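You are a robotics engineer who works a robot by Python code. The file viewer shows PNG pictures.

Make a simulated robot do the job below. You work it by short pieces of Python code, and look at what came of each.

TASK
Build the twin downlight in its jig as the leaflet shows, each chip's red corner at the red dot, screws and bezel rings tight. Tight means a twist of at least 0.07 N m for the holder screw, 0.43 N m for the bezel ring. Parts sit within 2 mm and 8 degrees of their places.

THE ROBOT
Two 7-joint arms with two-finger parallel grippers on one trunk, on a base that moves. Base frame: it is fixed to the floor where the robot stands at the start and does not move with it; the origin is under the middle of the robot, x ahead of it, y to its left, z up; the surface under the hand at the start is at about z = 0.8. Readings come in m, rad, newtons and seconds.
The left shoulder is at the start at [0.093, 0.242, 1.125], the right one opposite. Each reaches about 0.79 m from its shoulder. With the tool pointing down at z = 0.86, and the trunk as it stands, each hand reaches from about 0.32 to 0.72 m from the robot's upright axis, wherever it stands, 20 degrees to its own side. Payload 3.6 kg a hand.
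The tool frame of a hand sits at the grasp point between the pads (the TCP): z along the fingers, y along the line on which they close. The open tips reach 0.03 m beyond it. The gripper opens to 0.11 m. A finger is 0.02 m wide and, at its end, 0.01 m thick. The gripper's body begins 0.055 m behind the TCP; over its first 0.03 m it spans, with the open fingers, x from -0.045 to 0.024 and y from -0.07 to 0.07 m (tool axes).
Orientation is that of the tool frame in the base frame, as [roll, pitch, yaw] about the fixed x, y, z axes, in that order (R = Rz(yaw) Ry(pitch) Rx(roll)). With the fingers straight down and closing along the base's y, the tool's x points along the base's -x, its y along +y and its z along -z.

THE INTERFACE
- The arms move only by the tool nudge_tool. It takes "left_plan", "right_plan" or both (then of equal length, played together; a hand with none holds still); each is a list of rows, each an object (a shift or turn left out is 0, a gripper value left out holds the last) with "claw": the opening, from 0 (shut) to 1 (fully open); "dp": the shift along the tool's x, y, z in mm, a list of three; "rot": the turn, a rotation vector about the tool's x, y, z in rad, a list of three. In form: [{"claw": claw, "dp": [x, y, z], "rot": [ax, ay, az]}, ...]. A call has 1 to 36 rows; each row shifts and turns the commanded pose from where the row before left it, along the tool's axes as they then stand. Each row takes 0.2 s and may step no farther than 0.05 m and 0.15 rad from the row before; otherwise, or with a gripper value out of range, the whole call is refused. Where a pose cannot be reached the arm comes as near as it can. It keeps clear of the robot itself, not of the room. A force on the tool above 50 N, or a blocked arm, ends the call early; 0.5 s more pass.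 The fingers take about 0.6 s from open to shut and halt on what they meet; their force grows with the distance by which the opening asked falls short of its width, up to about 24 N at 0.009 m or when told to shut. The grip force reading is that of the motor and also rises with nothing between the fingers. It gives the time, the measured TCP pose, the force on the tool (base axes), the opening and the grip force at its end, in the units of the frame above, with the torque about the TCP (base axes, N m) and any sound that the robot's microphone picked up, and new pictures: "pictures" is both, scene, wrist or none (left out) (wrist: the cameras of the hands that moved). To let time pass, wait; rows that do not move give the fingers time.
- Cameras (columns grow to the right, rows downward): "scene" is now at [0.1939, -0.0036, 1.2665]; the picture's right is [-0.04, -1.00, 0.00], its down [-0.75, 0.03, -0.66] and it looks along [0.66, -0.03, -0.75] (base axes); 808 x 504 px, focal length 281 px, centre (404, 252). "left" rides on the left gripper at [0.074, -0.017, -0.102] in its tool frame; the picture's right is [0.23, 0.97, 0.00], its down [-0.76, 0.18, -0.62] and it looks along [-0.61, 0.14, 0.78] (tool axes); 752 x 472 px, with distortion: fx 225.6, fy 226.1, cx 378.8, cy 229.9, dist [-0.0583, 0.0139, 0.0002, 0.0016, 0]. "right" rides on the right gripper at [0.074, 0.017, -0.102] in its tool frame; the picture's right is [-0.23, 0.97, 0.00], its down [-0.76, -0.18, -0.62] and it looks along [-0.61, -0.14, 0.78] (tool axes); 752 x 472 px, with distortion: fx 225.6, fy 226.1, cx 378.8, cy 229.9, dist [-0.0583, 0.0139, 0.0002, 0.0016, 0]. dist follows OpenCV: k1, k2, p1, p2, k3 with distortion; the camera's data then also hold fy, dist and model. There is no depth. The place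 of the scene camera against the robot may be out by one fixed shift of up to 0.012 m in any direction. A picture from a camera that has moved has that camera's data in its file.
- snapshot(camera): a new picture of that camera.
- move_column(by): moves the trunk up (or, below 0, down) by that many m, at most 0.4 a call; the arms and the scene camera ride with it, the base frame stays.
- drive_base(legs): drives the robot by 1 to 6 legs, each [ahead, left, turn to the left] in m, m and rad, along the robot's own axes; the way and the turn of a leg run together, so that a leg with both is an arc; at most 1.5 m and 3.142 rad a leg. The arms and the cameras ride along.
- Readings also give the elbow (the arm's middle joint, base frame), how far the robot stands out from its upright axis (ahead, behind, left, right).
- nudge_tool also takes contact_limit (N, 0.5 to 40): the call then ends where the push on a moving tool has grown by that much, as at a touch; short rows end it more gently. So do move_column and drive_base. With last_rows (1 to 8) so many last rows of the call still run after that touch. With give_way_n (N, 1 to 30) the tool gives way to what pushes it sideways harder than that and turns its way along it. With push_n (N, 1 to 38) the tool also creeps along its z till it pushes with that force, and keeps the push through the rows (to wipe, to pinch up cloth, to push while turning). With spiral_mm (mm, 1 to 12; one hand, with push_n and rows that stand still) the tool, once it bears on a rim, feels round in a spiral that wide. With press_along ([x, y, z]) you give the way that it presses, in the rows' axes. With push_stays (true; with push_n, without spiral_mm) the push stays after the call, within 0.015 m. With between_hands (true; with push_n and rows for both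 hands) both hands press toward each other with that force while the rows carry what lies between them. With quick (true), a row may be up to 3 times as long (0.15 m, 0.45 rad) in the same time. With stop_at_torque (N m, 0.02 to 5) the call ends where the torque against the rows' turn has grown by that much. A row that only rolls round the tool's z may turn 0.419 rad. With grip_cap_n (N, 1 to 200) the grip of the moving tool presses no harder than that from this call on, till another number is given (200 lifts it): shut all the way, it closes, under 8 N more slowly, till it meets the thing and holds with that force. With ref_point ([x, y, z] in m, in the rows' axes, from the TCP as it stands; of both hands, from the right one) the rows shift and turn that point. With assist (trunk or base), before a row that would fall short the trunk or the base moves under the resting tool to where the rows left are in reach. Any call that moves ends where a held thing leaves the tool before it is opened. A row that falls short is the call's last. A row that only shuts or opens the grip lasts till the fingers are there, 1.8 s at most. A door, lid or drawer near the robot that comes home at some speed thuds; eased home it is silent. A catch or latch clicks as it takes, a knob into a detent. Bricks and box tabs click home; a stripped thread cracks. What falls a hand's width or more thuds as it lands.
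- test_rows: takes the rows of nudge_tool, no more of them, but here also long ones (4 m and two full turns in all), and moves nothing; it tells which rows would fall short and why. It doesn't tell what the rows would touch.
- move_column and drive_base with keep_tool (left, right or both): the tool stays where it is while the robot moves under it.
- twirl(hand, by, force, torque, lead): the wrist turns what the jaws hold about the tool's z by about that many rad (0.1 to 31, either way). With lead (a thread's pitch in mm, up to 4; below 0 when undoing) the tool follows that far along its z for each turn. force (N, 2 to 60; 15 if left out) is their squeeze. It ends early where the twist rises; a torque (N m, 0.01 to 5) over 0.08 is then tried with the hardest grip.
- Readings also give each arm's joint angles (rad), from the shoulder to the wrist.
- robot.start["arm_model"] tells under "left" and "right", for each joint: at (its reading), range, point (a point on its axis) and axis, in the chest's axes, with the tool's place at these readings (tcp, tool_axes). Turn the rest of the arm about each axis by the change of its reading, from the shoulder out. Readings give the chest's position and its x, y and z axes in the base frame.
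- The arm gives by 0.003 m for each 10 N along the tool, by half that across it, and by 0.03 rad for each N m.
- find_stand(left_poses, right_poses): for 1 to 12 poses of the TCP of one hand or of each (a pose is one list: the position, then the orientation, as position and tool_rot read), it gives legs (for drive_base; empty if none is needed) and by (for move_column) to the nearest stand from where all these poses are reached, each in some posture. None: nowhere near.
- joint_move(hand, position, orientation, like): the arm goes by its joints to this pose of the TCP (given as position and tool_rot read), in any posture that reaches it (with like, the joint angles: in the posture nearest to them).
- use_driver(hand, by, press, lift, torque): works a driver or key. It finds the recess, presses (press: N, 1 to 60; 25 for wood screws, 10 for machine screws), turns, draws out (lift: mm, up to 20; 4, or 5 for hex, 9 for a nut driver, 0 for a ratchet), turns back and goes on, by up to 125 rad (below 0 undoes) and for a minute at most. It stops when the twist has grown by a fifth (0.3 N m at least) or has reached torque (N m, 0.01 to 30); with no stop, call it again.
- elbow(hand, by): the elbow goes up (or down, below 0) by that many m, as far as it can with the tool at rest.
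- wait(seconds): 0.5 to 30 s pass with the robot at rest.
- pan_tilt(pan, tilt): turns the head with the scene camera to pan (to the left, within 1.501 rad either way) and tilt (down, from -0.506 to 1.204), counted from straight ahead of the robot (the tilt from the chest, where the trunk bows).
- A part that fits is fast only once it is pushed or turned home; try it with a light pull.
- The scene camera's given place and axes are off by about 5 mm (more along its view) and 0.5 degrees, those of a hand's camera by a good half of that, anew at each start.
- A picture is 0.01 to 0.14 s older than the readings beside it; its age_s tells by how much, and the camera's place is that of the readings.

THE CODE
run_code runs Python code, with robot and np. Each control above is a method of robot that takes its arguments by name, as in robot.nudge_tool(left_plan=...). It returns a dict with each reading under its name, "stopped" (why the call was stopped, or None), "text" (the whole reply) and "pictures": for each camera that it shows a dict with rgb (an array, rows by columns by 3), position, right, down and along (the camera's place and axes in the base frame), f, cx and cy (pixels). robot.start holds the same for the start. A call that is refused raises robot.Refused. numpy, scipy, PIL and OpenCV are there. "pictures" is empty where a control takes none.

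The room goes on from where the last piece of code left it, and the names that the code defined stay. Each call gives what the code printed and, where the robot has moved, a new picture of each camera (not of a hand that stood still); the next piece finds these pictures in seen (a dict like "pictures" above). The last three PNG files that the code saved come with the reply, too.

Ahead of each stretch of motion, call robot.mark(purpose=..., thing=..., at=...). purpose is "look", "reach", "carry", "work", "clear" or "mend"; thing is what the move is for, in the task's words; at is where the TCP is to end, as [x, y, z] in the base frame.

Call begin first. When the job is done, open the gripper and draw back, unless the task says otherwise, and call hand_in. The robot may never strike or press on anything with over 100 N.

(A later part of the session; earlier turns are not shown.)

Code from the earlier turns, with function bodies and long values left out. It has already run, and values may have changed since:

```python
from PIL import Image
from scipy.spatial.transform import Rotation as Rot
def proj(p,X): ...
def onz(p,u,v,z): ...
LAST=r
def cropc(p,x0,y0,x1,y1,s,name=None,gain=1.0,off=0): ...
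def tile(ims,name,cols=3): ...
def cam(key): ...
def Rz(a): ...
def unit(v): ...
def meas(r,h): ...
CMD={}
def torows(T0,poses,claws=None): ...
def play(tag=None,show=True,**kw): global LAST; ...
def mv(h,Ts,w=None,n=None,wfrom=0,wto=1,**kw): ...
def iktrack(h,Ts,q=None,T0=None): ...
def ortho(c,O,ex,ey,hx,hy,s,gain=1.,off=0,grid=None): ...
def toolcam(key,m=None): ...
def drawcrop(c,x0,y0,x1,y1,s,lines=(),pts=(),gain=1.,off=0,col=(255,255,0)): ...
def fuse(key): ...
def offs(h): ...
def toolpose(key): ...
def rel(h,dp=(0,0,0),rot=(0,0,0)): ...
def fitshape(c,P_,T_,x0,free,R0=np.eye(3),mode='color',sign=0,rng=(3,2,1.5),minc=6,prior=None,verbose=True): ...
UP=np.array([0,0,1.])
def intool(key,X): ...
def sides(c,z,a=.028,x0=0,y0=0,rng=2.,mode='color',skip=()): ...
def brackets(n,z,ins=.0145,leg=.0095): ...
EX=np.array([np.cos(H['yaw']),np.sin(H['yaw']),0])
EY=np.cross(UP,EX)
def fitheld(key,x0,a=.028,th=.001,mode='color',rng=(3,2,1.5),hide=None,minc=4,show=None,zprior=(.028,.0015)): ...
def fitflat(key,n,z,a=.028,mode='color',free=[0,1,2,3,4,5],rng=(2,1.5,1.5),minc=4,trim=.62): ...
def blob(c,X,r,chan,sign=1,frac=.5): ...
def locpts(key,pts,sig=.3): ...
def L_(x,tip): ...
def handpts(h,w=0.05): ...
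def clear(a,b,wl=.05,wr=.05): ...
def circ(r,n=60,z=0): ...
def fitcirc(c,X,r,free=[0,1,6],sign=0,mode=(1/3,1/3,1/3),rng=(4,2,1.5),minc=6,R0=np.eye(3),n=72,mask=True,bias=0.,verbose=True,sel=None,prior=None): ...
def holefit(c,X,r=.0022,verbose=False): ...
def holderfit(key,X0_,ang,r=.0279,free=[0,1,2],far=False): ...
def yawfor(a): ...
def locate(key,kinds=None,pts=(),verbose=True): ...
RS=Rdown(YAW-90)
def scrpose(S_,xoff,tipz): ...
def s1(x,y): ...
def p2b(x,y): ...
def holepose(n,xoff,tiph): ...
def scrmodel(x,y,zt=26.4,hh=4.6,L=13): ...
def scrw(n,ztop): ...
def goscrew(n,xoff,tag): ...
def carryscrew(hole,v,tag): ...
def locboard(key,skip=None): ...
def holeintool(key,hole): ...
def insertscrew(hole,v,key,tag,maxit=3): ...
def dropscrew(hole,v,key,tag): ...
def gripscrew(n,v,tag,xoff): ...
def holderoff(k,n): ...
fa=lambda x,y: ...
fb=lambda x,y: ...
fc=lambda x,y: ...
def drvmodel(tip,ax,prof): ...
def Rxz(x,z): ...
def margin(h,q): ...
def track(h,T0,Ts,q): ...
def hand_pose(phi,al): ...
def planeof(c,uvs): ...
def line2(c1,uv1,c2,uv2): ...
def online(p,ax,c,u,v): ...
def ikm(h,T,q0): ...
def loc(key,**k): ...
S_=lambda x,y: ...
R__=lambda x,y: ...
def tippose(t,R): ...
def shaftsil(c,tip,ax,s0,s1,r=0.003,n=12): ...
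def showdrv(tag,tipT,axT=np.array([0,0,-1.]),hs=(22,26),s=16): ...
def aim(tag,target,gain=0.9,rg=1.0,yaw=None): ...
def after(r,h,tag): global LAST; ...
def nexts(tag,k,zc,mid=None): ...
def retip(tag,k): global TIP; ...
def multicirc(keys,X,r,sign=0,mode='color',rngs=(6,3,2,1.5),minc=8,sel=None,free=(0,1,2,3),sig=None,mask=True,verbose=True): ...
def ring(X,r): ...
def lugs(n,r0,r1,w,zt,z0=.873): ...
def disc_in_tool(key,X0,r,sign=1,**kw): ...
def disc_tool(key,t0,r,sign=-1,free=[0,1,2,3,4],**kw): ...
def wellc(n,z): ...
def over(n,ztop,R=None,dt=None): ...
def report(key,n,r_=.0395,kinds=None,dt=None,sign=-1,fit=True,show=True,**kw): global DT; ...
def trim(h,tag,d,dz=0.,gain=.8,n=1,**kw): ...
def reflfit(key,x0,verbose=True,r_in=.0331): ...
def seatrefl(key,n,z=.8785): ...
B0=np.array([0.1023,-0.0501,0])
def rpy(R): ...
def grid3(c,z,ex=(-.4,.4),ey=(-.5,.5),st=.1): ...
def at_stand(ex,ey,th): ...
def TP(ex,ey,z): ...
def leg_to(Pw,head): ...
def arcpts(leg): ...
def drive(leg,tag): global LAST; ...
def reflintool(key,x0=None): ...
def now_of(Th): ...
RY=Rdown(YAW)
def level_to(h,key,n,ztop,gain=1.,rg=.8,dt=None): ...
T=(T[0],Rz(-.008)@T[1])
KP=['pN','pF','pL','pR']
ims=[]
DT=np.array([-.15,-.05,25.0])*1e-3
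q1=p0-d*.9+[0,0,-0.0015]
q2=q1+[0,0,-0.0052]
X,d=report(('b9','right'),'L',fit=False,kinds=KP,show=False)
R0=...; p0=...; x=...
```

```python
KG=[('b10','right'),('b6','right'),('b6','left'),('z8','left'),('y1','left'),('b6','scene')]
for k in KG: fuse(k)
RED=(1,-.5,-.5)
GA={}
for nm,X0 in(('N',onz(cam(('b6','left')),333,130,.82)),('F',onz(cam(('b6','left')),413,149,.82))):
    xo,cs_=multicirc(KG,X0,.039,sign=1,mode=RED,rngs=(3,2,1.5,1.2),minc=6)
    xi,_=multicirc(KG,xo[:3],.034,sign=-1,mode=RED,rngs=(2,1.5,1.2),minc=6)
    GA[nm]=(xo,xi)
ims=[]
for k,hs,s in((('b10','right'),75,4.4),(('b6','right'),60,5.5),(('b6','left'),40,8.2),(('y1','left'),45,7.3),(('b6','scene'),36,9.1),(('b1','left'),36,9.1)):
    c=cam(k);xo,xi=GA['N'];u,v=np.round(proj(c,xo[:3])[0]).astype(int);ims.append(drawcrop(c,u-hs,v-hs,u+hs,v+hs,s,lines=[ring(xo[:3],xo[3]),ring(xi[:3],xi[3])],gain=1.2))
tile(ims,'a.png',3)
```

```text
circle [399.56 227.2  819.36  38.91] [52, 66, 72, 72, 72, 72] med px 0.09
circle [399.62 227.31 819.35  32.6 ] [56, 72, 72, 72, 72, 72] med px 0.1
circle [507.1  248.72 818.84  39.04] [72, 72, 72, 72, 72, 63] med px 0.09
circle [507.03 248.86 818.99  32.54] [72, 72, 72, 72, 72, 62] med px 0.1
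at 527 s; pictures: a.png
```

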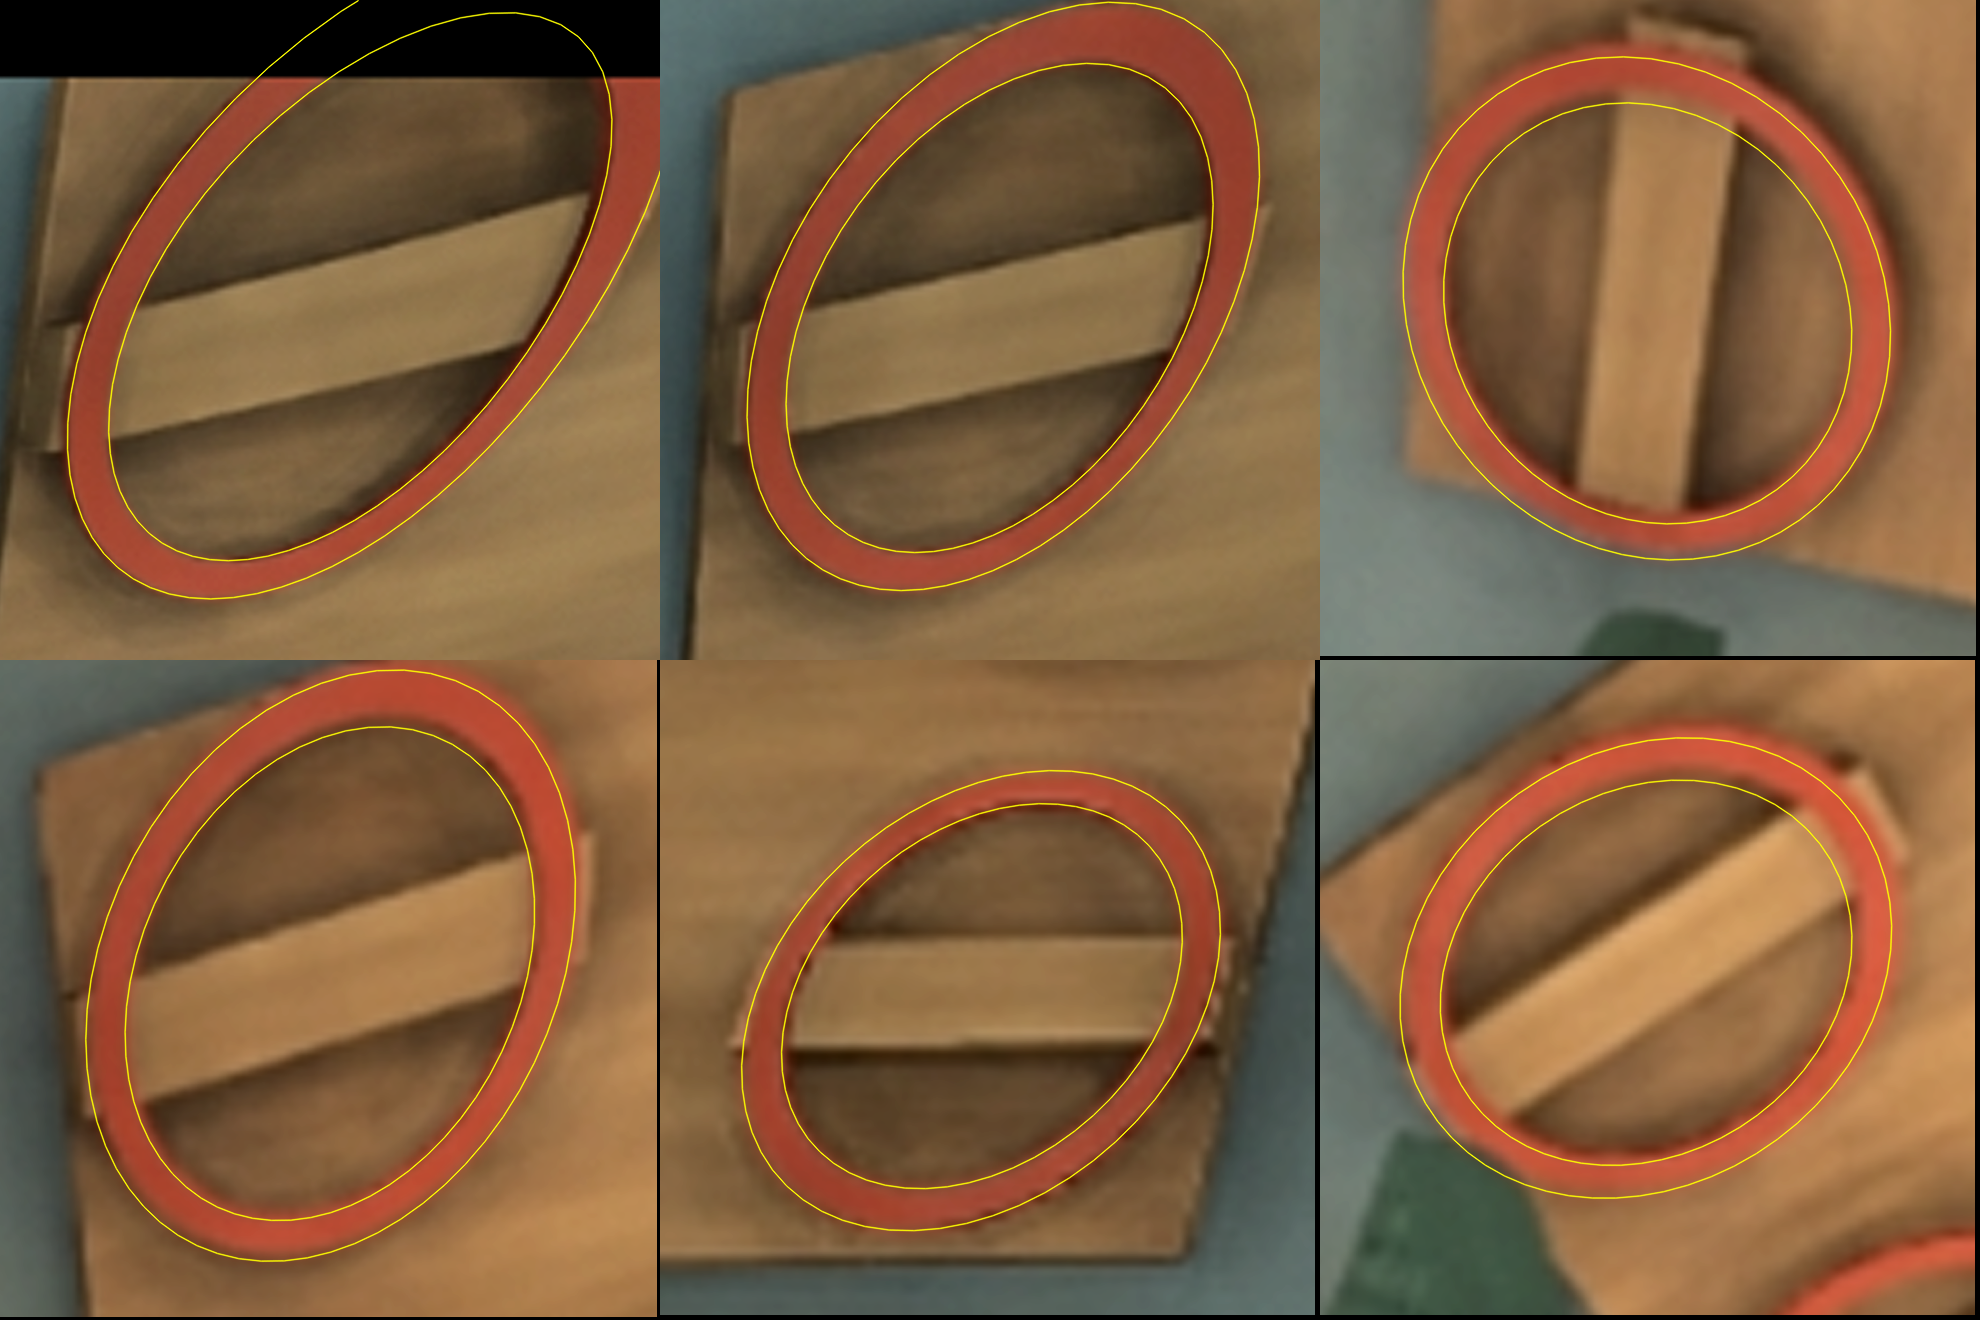

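```python
ims=[]
for k,X,hs,s in((('s13','right'),(.585,-.208,.82),62,5.3),(('s13','right'),(.476,-.228,.82),48,6.8),(('b1','right'),(.585,-.208,.82),48,6.8),(('b1','scene'),(.476,-.228,.82),50,6.5),(('b10','right'),(.476,-.228,.82),65,5),(('r1','right'),(.585,-.208,.82),75,4.4)):
    fuse(k);c=cam(k);u,v=np.round(proj(c,np.array(X))[0]).astype(int);ims.append(cropc(c,u-hs,v-hs,u+hs,v+hs,s,gain=2.2))
tile(ims,'a.png',3)
ims=[]
for k,X,hs,s in((('s13','right'),(.622,-.335,.815),58,5.6),(('s13','right'),(.504,-.347,.815),48,6.8),(('z9','right'),(.622,-.335,.815),95,3.4),(('r3','right'),(.622,-.335,.815),80,4.1),(('b1','scene'),(.622,-.335,.815),55,6),(('d1','right'),(.622,-.335,.815),110,3)):
    fuse(k);c=cam(k);u,v=np.round(proj(c,np.array(X))[0]).astype(int);ims.append(cropc(c,u-hs,v-hs,u+hs,v+hs,s,gain=1.3))
tile(ims,'b.png',3)
```

```text
at 527 s; pictures: a.png, b.png
```

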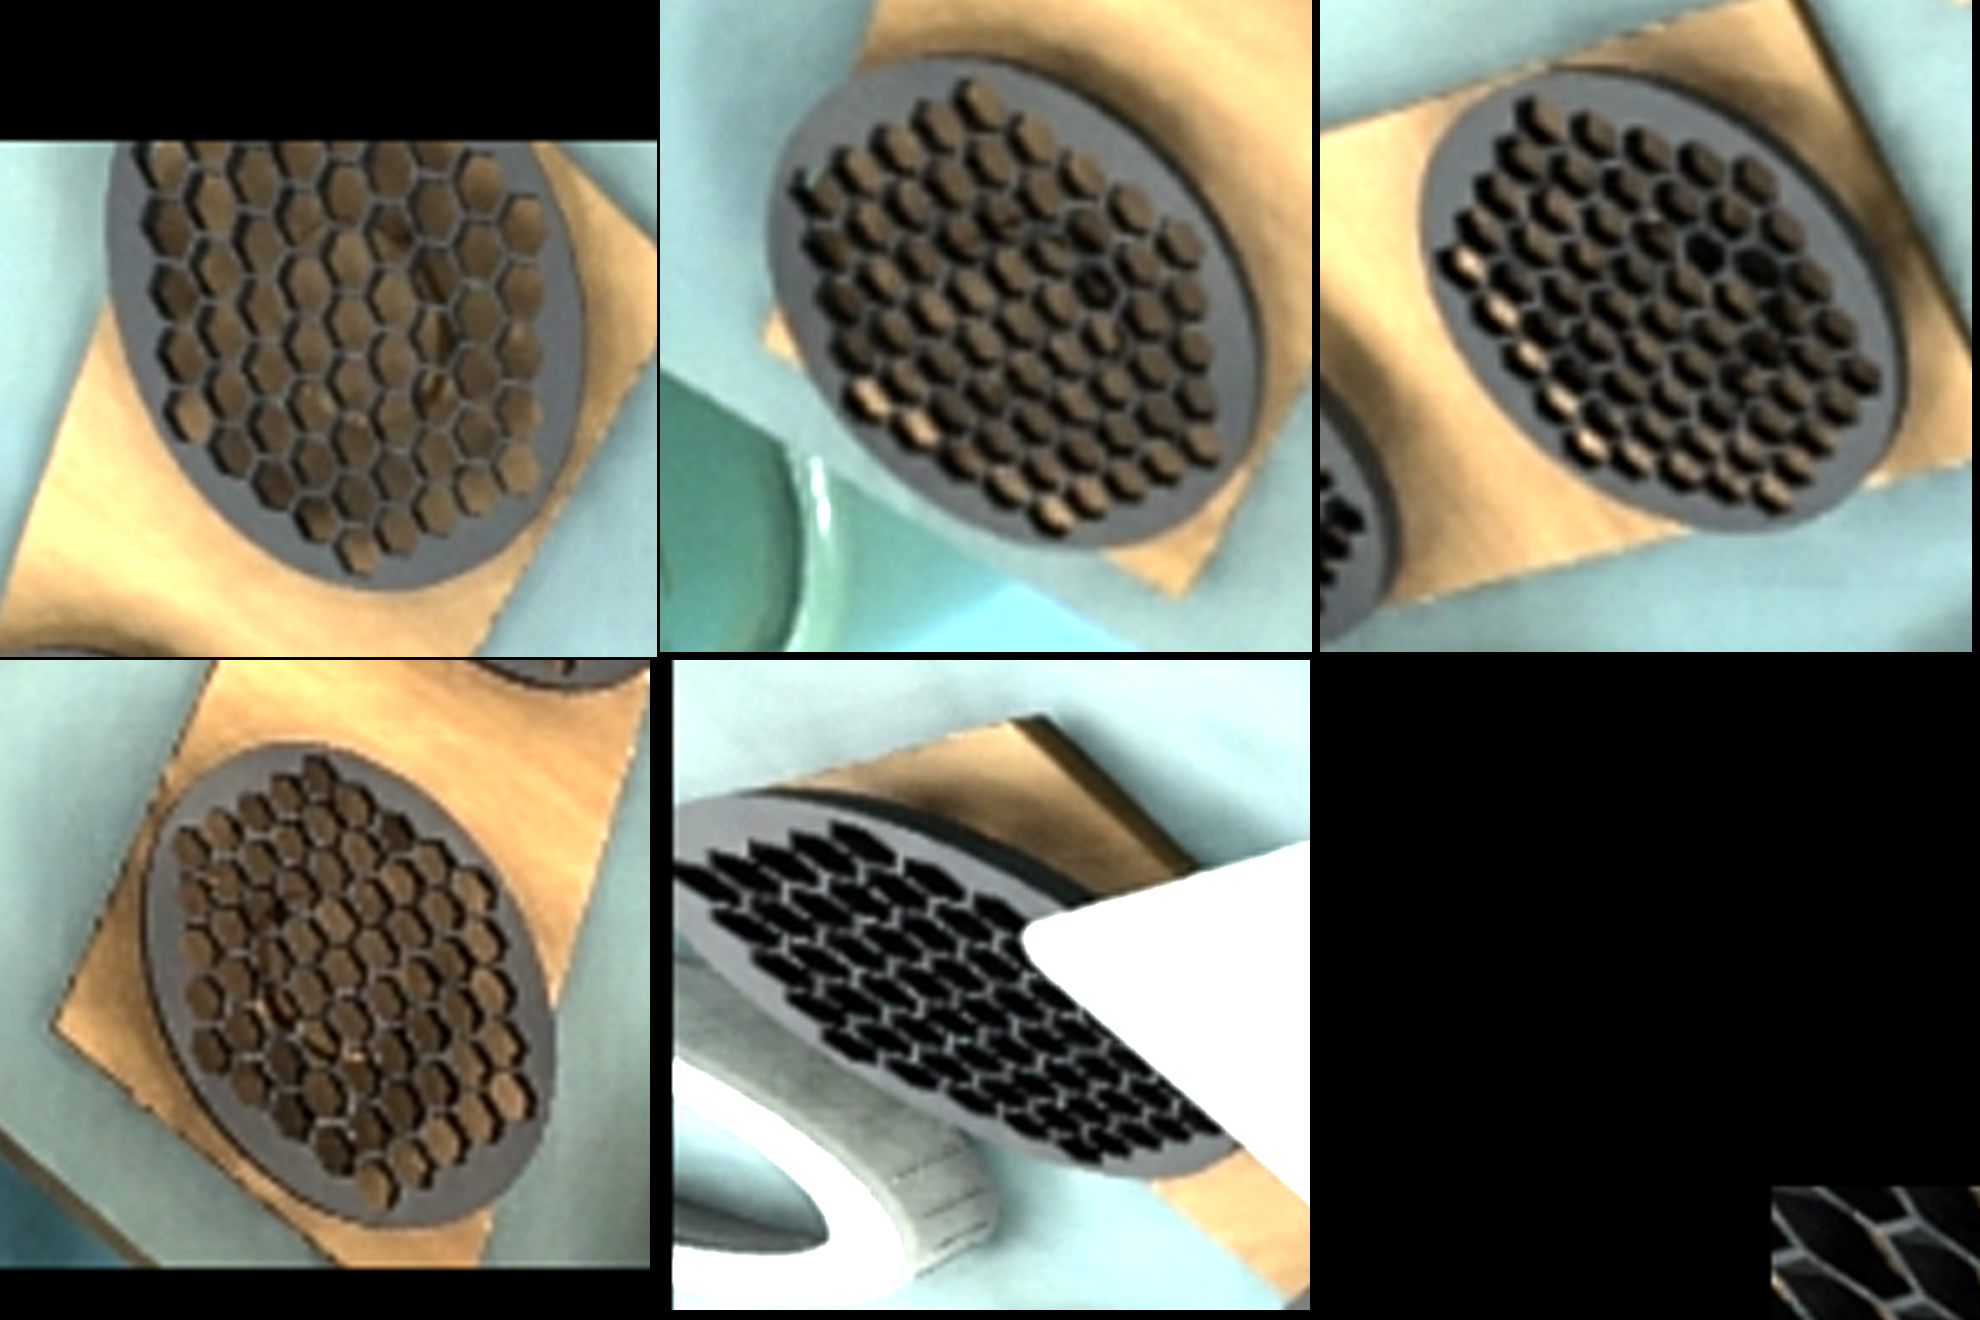

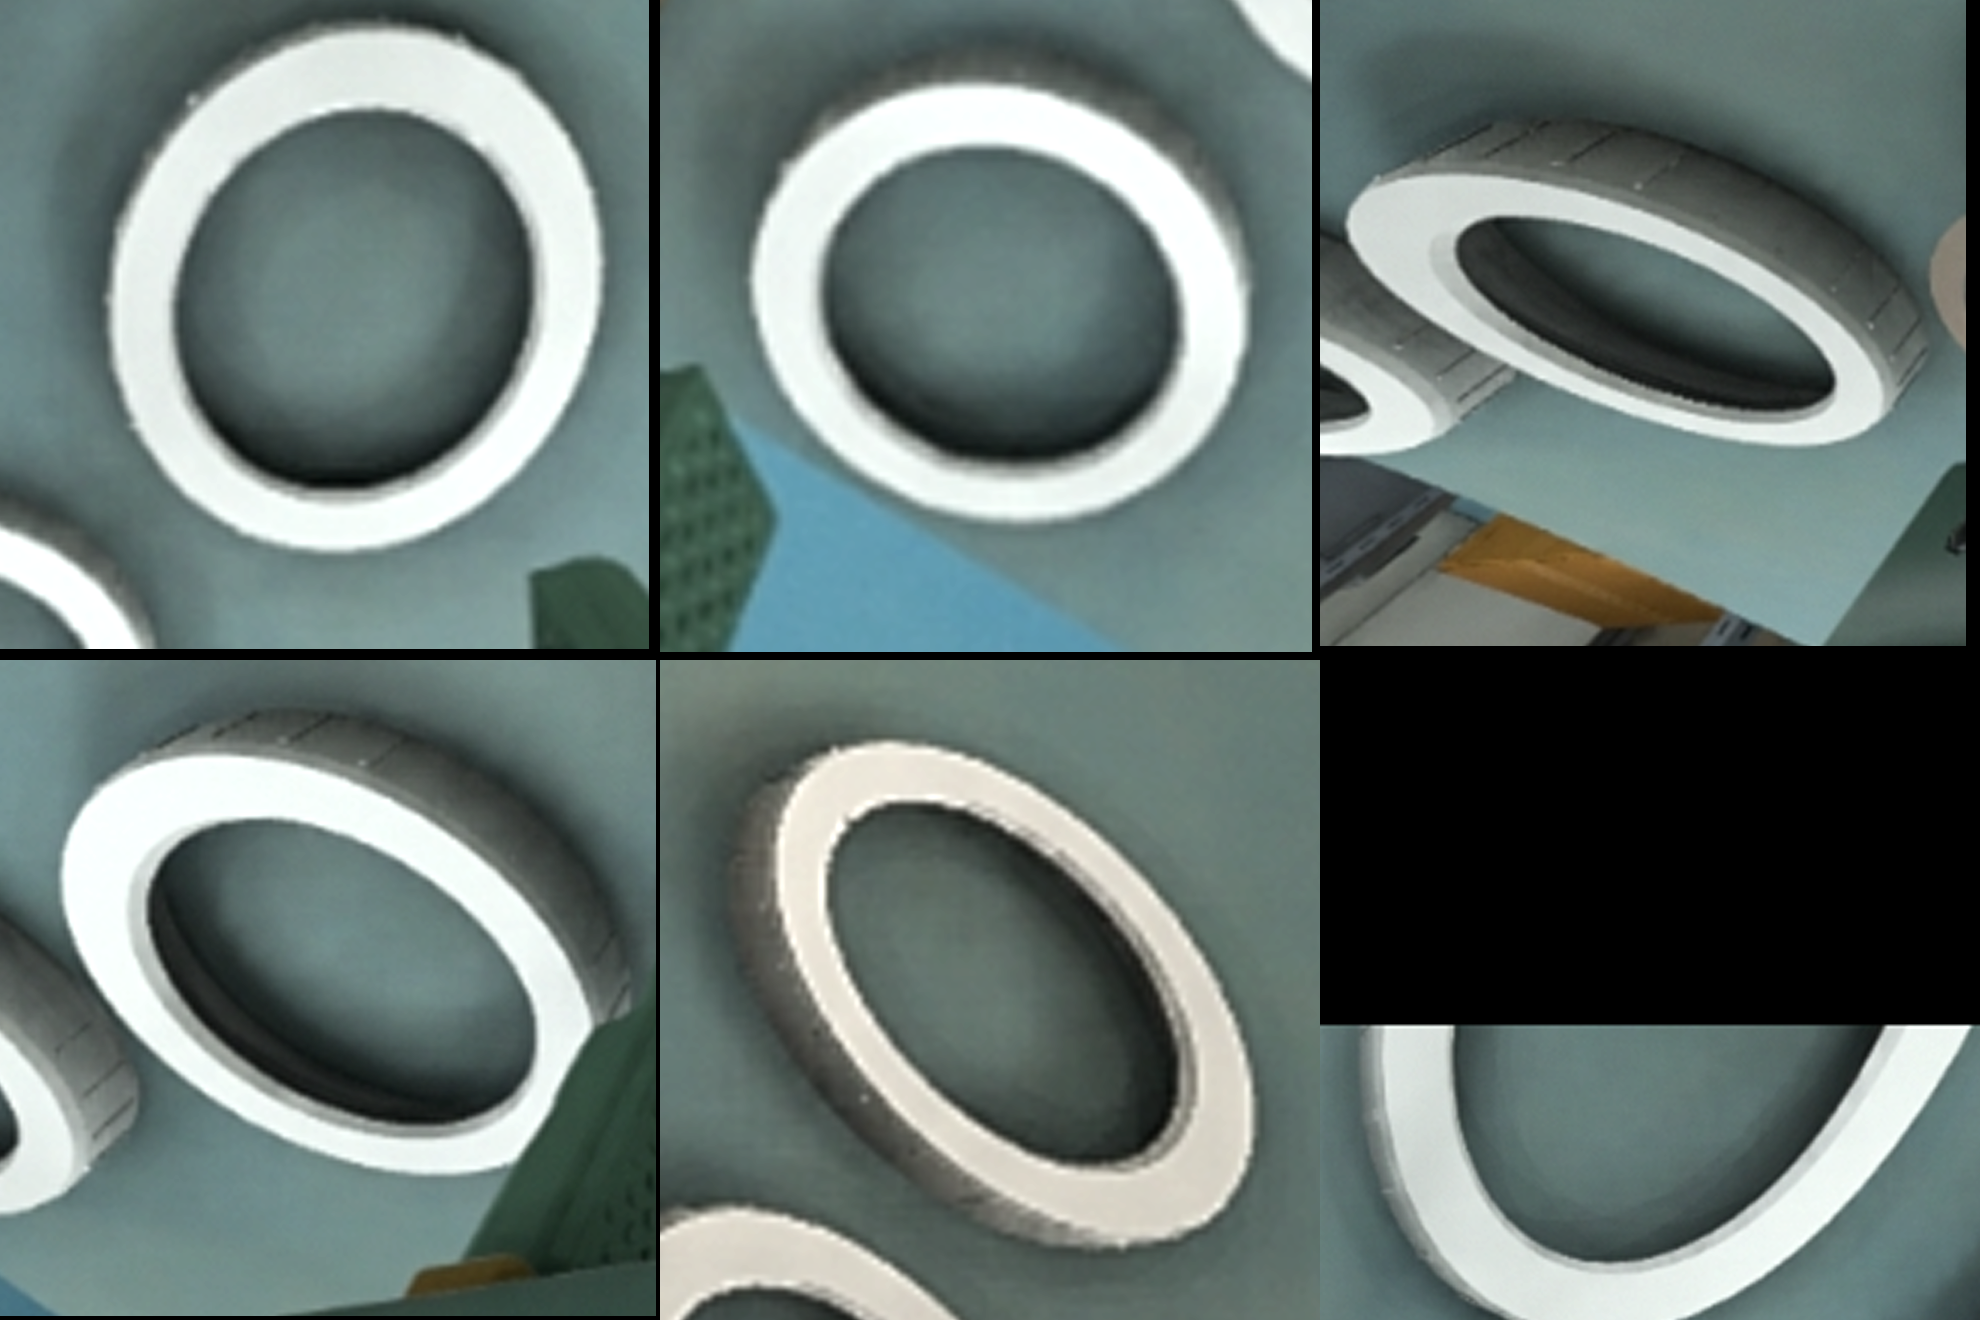

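```python
GR=(1/3,1/3,1/3)
def farside(P_,c,x):  # edge points whose side wall is hidden
    v=c['position'][:2]-x[:2];return (P_[:,:2]@v)<x[3]*1.0
KL=[('s13','right'),('b1','right'),('b1','scene'),('s13','scene'),('b6','scene'),('z5','left')]
LV={};BZ={}
for nm,X0 in(('N',(.476,-.228,.82)),('F',(.585,-.208,.82))):
    x,cs_=multicirc(KL,np.array(X0),.039,sign=-1,mode=GR,rngs=(5,3,2,1.5),minc=6,sel=farside,mask=False);LV[nm]=x
KB=[('s13','right'),('r3','right'),('r1','right'),('b1','scene'),('s13','scene'),('b6','scene'),('z5','left')]
for nm,X0 in(('N',(.504,-.347,.817)),('F',(.622,-.335,.817))):
    x,cs_=multicirc(KB,np.array(X0),.046,sign=1,mode=GR,rngs=(5,3,2,1.5),minc=10)
    xi,_=multicirc(KB,x[:3],.034,sign=-1,mode=GR,rngs=(3,2,1.5),minc=10,sel=lambda P_,c,x:~farside(P_,c,x)|True);BZ[nm]=(x,xi)
ims=[ortho(cam(k),LV[nm][:3],EX,EY,45,45,6,gain=2.2,grid=10) for nm,k in(('N',('b1','scene')),('F',('s13','right')),('F',('b1','scene')))]
ims.append(cropc(cam(('x4','right')),0,40,175,135,6,gain=1.2)[:540,:540]);ims.append(cropc(cam(('x4','right')),85,60,175,150,6,gain=1.2));ims.append(cropc(cam(('z6','right')),65,35,200,125,4,gain=1.2))
tile(ims,'a.png',3)
```

```text
circle [ 478.09 -229.04  811.12   39.58] [38, 23, 41, 32, 38, 23] med px 0.24
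circle [ 587.3  -207.57  823.31   38.68] [28, 38, 40, 38, 38, 39] med px 0.07
circle [ 507.56 -345.56  819.61   46.11] [72, 61, 70, 21, 72, 72, 72] med px 0.08
circle [ 507.54 -345.18  817.67   34.01] [72, 59, 53, 14, 70, 71, 68] med px 0.13
circle [ 626.54 -334.72  818.85   46.11] [72, 58, 55, 69, 71, 72, 62] med px 0.09
circle [ 625.83 -333.76  817.91   33.99] [72, 72, 66, 72, 71, 71, 71] med px 0.12
at 527 s; pictures: a.png
```

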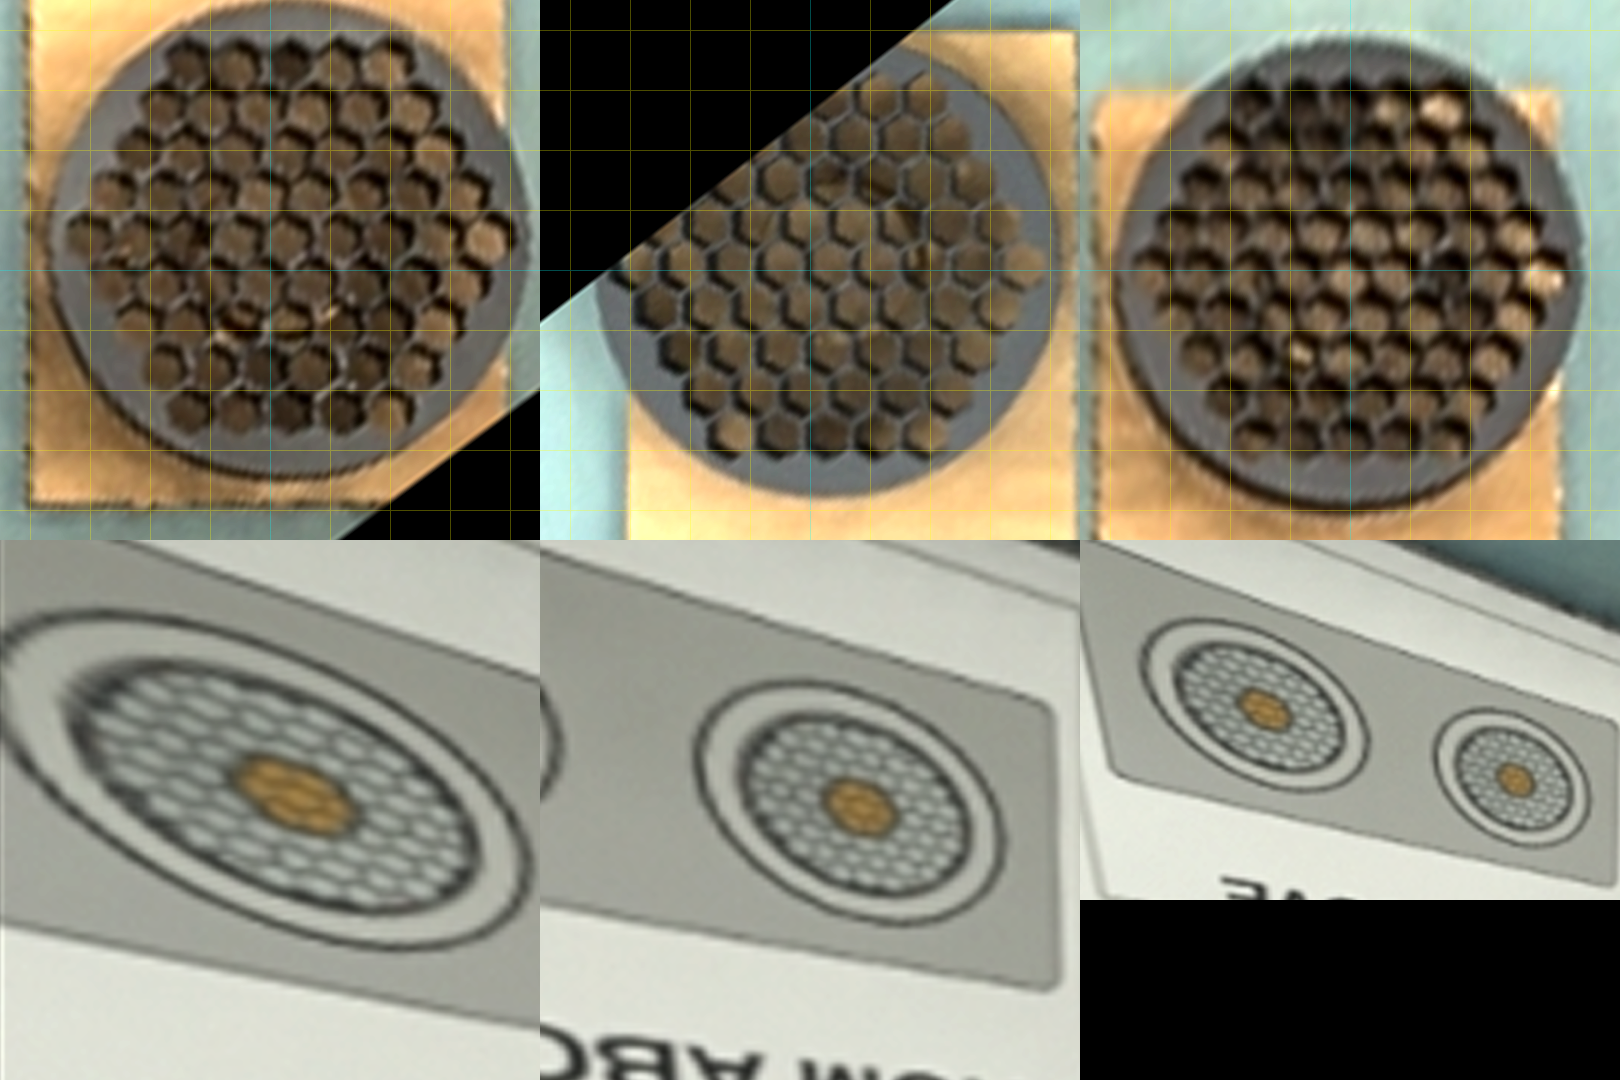

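```python
print(CMD['left'][0],meas(LAST,'left')[0],Rot.from_matrix(meas(LAST,'left')[1]@CMD['left'][1].T).as_rotvec())
CMD['left']=[CMD['left'][0]+[0,.002,0],Rz(.006)@CMD['left'][1]]
p0,R0=CMD['right']
WAITR=(TP(.43,-.345,.965),RY)
TsR=[(p0+[0,0,.025],R0),(TP(.39,-.01,.955),RY),(TP(.41,-.17,.965),RY),WAITR]
pr,_=mv('right',TsR,step=.045)
GN=np.r_[GA['N'][0][:2],.8457]+[0,.001,0]
TsL=[(GN+[.012,.008,.07],RS),(GN+[0,0,.016],RS)]
pl,cl=mv('left',TsL,w=.092,n=6,wto=.7)
pl=[tuple(CMD['left'])]*3+pl;cl=[None]*3+cl
n=max(len(pl),len(pr));cl+=[None]*(n-len(pl));pl+=[pl[-1]]*(n-len(pl));pr+=[pr[-1]]*(n-len(pr))
print(np.round([np.r_[p,q] for (p,R),(q,Q) in zip(pl,pr)],3));print(clear(pl,pr,.092,.088))
print(robot.test_rows(left_plan=torows(CMD['left'],pl),right_plan=torows(CMD['right'],pr))['text'])
q=iktrack('left',TsL+[(GN,RS)]);q=iktrack('right',TsR+[(np.array([.4765,-.2285,.85]),RY),(np.array([.5873,-.2076,.85]),RY),(np.array([.5076,-.3455,.84]),RY),(np.array([.6263,-.3345,.84]),RY)])
print(clear([(wellc('R',.906),RS)],[WAITR],.09,.088))
```

```text
[0.4522 0.2552 1.02  ] [0.4503 0.2601 1.0173] [ 0.0014 -0.0064  0.0137]
[[ 0.452  0.257  1.02   0.471  0.069  0.933]
 [ 0.452  0.257  1.02   0.481  0.034  0.952]
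 [ 0.452  0.257  1.02   0.494 -0.007  0.958]
 [ 0.443  0.253  1.001  0.507 -0.046  0.961]
 [ 0.43   0.246  0.971  0.521 -0.086  0.964]
 [ 0.419  0.241  0.941  0.534 -0.126  0.965]
 [ 0.41   0.235  0.91   0.547 -0.166  0.965]
 [ 0.403  0.23   0.878  0.56  -0.206  0.965]
 [ 0.4    0.228  0.862  0.572 -0.245  0.965]
 [ 0.4    0.228  0.862  0.585 -0.285  0.965]
 [ 0.4    0.228  0.862  0.591 -0.305  0.965]]
[ 73 105 147 186 224 262 300 338 378 420 440]
every row is in reach
[0.412 0.236 0.916] [ 1.59  0.99 -1.45  2.39  2.13 -1.98  0.45] err 0.0 elbow [0.272 0.49  1.095]
[0.4   0.228 0.862] [ 1.43  0.98 -1.5   2.4   1.89 -1.91  0.43] err 0.0 elbow [0.268 0.486 1.061]
[0.4   0.228 0.846] [ 1.38  0.97 -1.51  2.38  1.83 -1.88  0.41] err 0.0 elbow [0.266 0.485 1.052]
[0.471 0.069 0.932] [ 1.91  0.13 -1.71  1.87 -2.    1.7  -1.91] err 0.0 elbow [ 0.548 -0.206  1.164]
[0.487 0.016 0.955] [ 1.96  0.31 -1.7   2.01 -1.96  1.72 -1.97] err 0.0 elbow [ 0.551 -0.264  1.18 ]
[ 0.538 -0.137  0.965] [ 2.07  0.84 -1.8   2.21 -1.96  1.74 -2.31] err 0.0 elbow [ 0.505 -0.423  1.186]
[ 0.591 -0.305  0.965] [ 2.2   1.3  -1.96  2.09 -2.06  1.86 -2.95] err 0.0 elbow [ 0.407 -0.528  1.161]
[ 0.476 -0.228  0.85 ] [ 1.85  1.18 -2.04  2.48 -2.33  1.55 -2.24] err 0.0 elbow [ 0.444 -0.503  1.124]
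[ 0.587 -0.208  0.85 ] [ 1.85  0.99 -1.96  2.06 -2.12  1.5  -2.48] err 0.0 elbow [ 0.484 -0.462  1.131]
[ 0.508 -0.346  0.84 ] [ 1.88  1.57 -2.06  2.32 -2.29  1.54 -2.79] err 0.0 elbow [ 0.336 -0.562  1.116]
[ 0.626 -0.334  0.84 ] [ 1.87  1.26 -2.    1.88 -2.07  1.47 -2.92] err 0.0 elbow [ 0.424 -0.518  1.126]
[142]
at 527 s; pictures: scene
```

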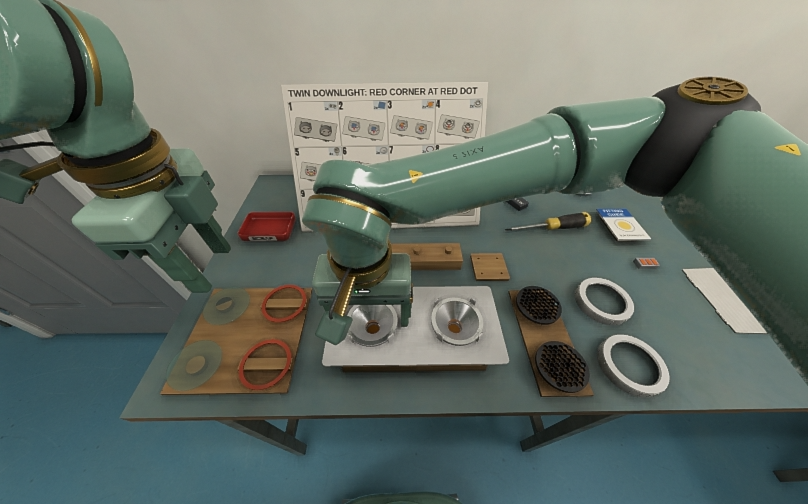

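```python
WAITR=(TP(.42,-.30,.965),RY)
TsR=[(p0+[0,0,.025],R0),(TP(.39,-.01,.955),RY),(TP(.405,-.16,.965),RY),WAITR]
pr,_=mv('right',TsR,step=.045);pr+=[pr[-1]]*(len(pl)-len(pr))
robot.mark(purpose='reach',thing='gasket 1',at=[float(a) for a in GN])
r=play('g1',left=(pl,cl),right=(pr,None))
def gasket(key,t0,free=[0,1,2],ro=.0391,ri=.0327,show=True):
    """gasket fitted in the tool frame (outer and inner edge)"""
    c=toolcam(key);Po,To=circ(ro,72);Pi,Ti=circ(ri,72)
    P_=np.r_[Po,Pi];T_=np.r_[To,-Ti]
    x,W_,e=fitshape(c,P_,T_,list(np.array(t0)*1e-3),free,mode=RED,sign=-1,rng=(8,4,2,1.5),minc=6)
    if show:
        u,v=np.round(proj(c,x[:3])[0]).astype(int);Image.fromarray(drawcrop(c,u-110,v-85,u+110,v+95,5,lines=[W_[:72],W_[72:]],gain=1.2)).save('a.png')
    return x
fuse(('g1','left'));t0=intool(('g1','left'),GA['N'][0][:3]);print(t0)
x=gasket(('g1','left'),t0);p,R=toolpose(('g1','left'));print(p+R@x[:3])
```

```text
t 529.4 stopped: None
left pos [0.3997 0.2296 0.8582] err mm [ 0.1  1.4 -3.5] rot err [-0.0016 -0.002   0.0037] F [0.3, 0.0, -0.1] T [0.01, -0.02, 0.02] w 0.0925 g 0.0 q [1.426, 0.983, -1.508, 2.4, 1.874, -1.892, 0.429]
right pos [ 0.5713 -0.2616  0.9659] err mm [-1.3  1.2  0.9] rot err [0.0008 0.0042 0.0021] F [0.5, 0.3, -0.1] T [-0.02, 0.01, -0.01] w 0.0875 g 0.1 q [2.173, 1.223, -1.918, 2.176, -2.023, 1.84, -2.775]
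  > left joints allow a turn about the tool's z of: [3.84, -2.618]
  > right joints allow a turn about the tool's z of: [5.934, -0.175]
[-2.1153 -0.0533 38.1661]
fit mm [-0.95  0.25 39.37] deg [0. 0. 0.] scale 0.0 n 144 / 144 med px 0.11
[0.3996 0.2284 0.8182]
at 529 s; pictures: scene, right, left, a.png
```

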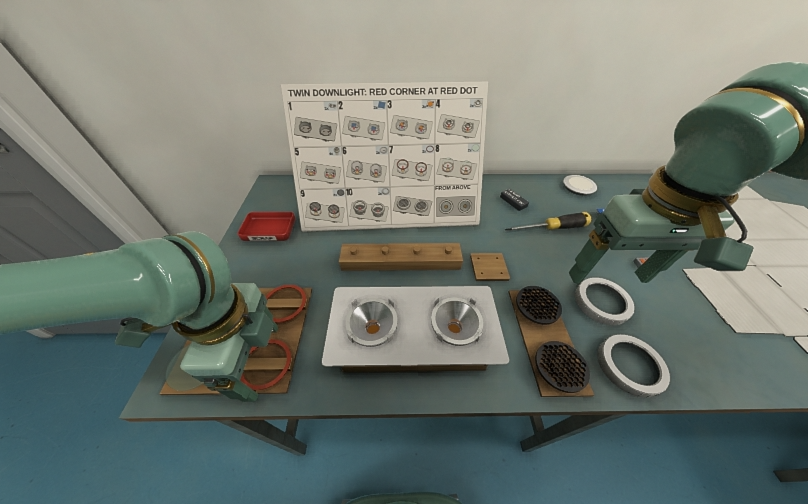

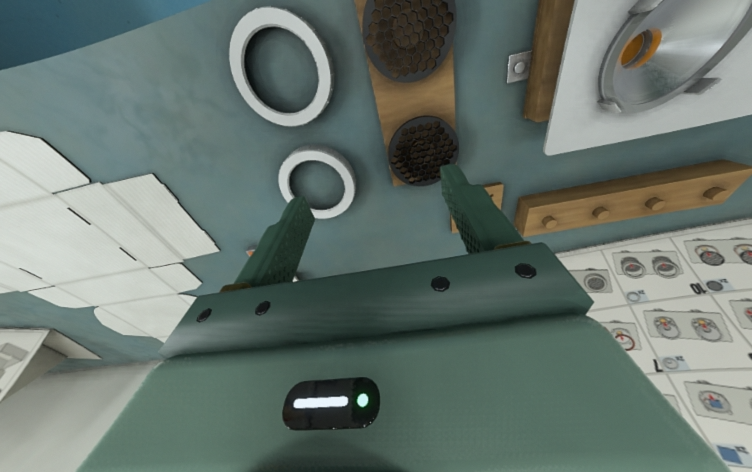

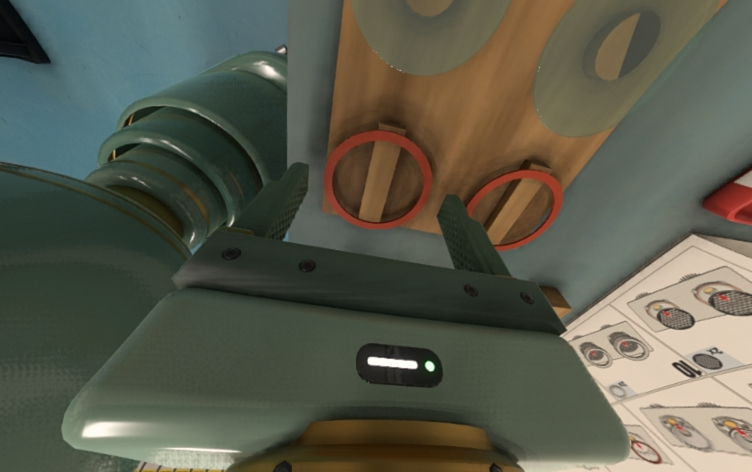

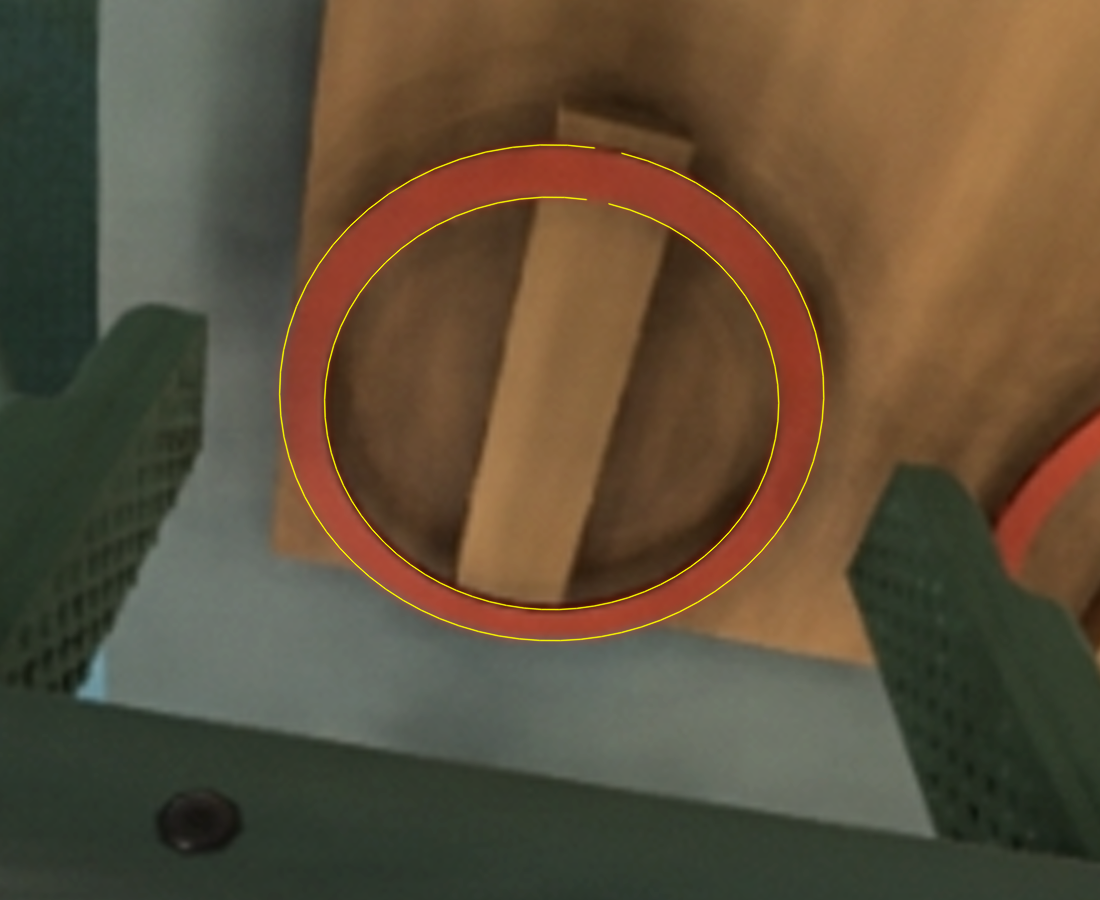

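```python
def pickdisc(h,tag,t,zt,cap,w=.086,g=.7):
    T=rel(h,(t[0]*g,t[1]*g,t[2]-zt));poses,cl=mv(h,[T],n=3,w=w,wfrom=.0,wto=.6)
    r=play(None,**{h:(poses,cl)},show=False)
    return play(tag,**{h:([T],[0.0])},grip_cap_n=cap)
r=pickdisc('left','g2',x[:3]*1e3,26.2,10)
x=gasket(('g2','left'),(0,0,26),free=[0,1,2,3,4])
```

```text
t 531.3 stopped: None
left pos [0.3993 0.2295 0.8458] err mm [-0.6  1.9 -2.7] rot err [ 0.0001 -0.0057  0.0037] F [-1.8, 0.8, 2.6] T [-0.02, 0.03, -0.01] w 0.0773 g 9.0 q [1.389, 0.977, -1.517, 2.389, 1.82, -1.873, 0.417]
  > left joints allow a turn about the tool's z of: [3.491, -2.618]
fit mm [-0.32 -0.09 27.28] deg [ 0.34 -0.19  0.  ] scale 0.0 n 144 / 144 med px 0.14
at 531 s; pictures: scene, left, a.png
```

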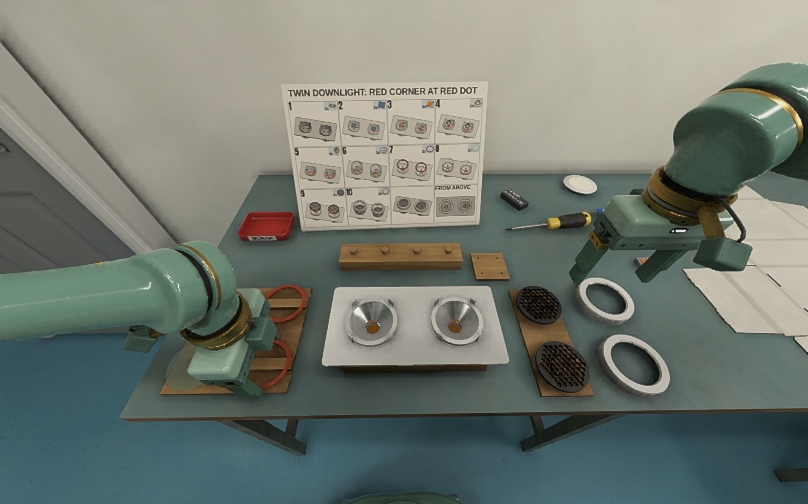

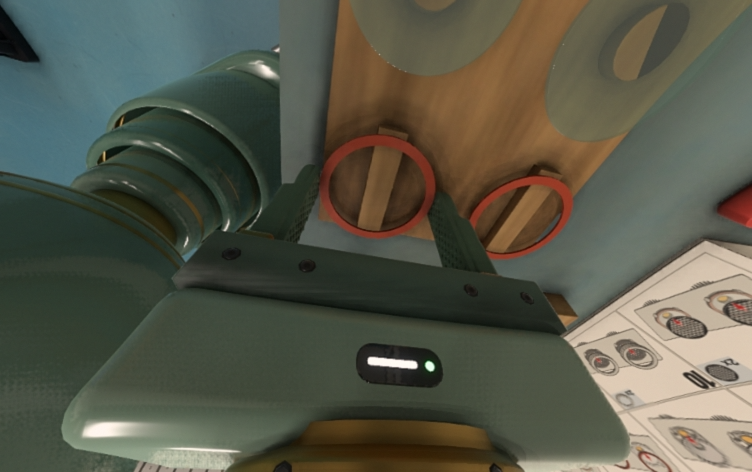

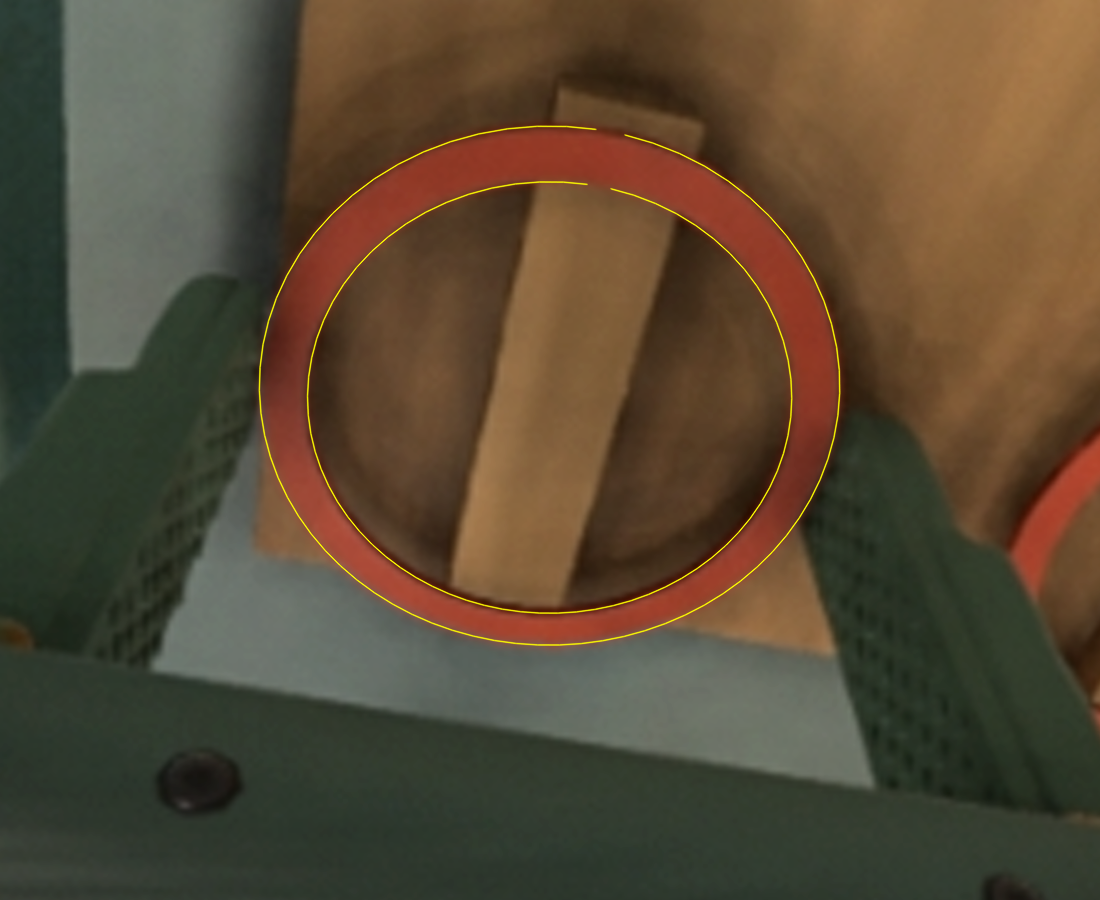

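```python
DT=x[:3].copy()
def carry(h,tag,n,ztop,R,zc=None,key=None,step=.04):
    p0,R0=CMD[h];off=p0-toolpose(key)[0] if key else 0
    Tf=wellc(n,ztop)-R@DT+off;zc=zc or Tf[2]+.016
    d=(Tf-p0)*[1,1,0];u=unit(d)
    Ts=[(p0+[0,0,.022],R0),(np.r_[(p0+u*.03)[:2],zc-.014],R),(np.r_[(p0+u*.07)[:2],zc],R),(np.r_[(Tf-u*.025)[:2],zc-.002],R),(Tf+[0,0,.004]-u*.002,R),(Tf,R)]
    poses,_=mv(h,Ts,step=step);print(np.round([(p-B0)@np.c_[EX,EY,UP] for p,R in poses],3).tolist())
    return play(tag,**{h:(poses,None)})
robot.mark(purpose='carry',thing='gasket 1',at=[float(a) for a in wellc('L',.908)])
r=carry('left','g3','L',.8935,RS,key=('g2','left'))
x=gasket(('g3','left'),DT*1e3,free=[0,1,2,3,4],show=False);DT=x[:3].copy()
X,d=report(('g3','left'),'L',r_=.0391,fit=False,kinds=KP)
```

```text
[[0.346, 0.214, 0.873], [0.349, 0.199, 0.911], [0.356, 0.171, 0.934], [0.365, 0.134, 0.94], [0.374, 0.095, 0.939], [0.382, 0.058, 0.935], [0.386, 0.044, 0.924]]
t 533.3 stopped: None
left pos [0.4721 0.0686 0.9216] err mm [-0.1  0.6 -2.2] rot err [ 0.0001 -0.0057  0.0037] F [0.3, 0.0, 0.1] T [0.02, 0.03, -0.02] w 0.0772 g 9.5 q [1.695, 0.353, -1.539, 2.054, 2.142, -1.965, 0.754]
  > left joints allow a turn about the tool's z of: [4.189, -3.316]
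fit mm [-0.36 -0.07 27.68] deg [ 0.28 -0.06  0.  ] scale 0.0 n 144 / 144 med px 0.14
locate ('g3', 'left') [-0.96 -0.46 -0.33 -0.69  0.36  0.25] {'pN': 8, 'pF': 10, 'pL': 12} med px 0.08
disc top z 894.46 off EX,EY -0.98 -1.72 normal EX,EY deg [-0.32  0.08] tool tilt [-0.32  0.08]
at 533 s; pictures: scene, left, a.png
```

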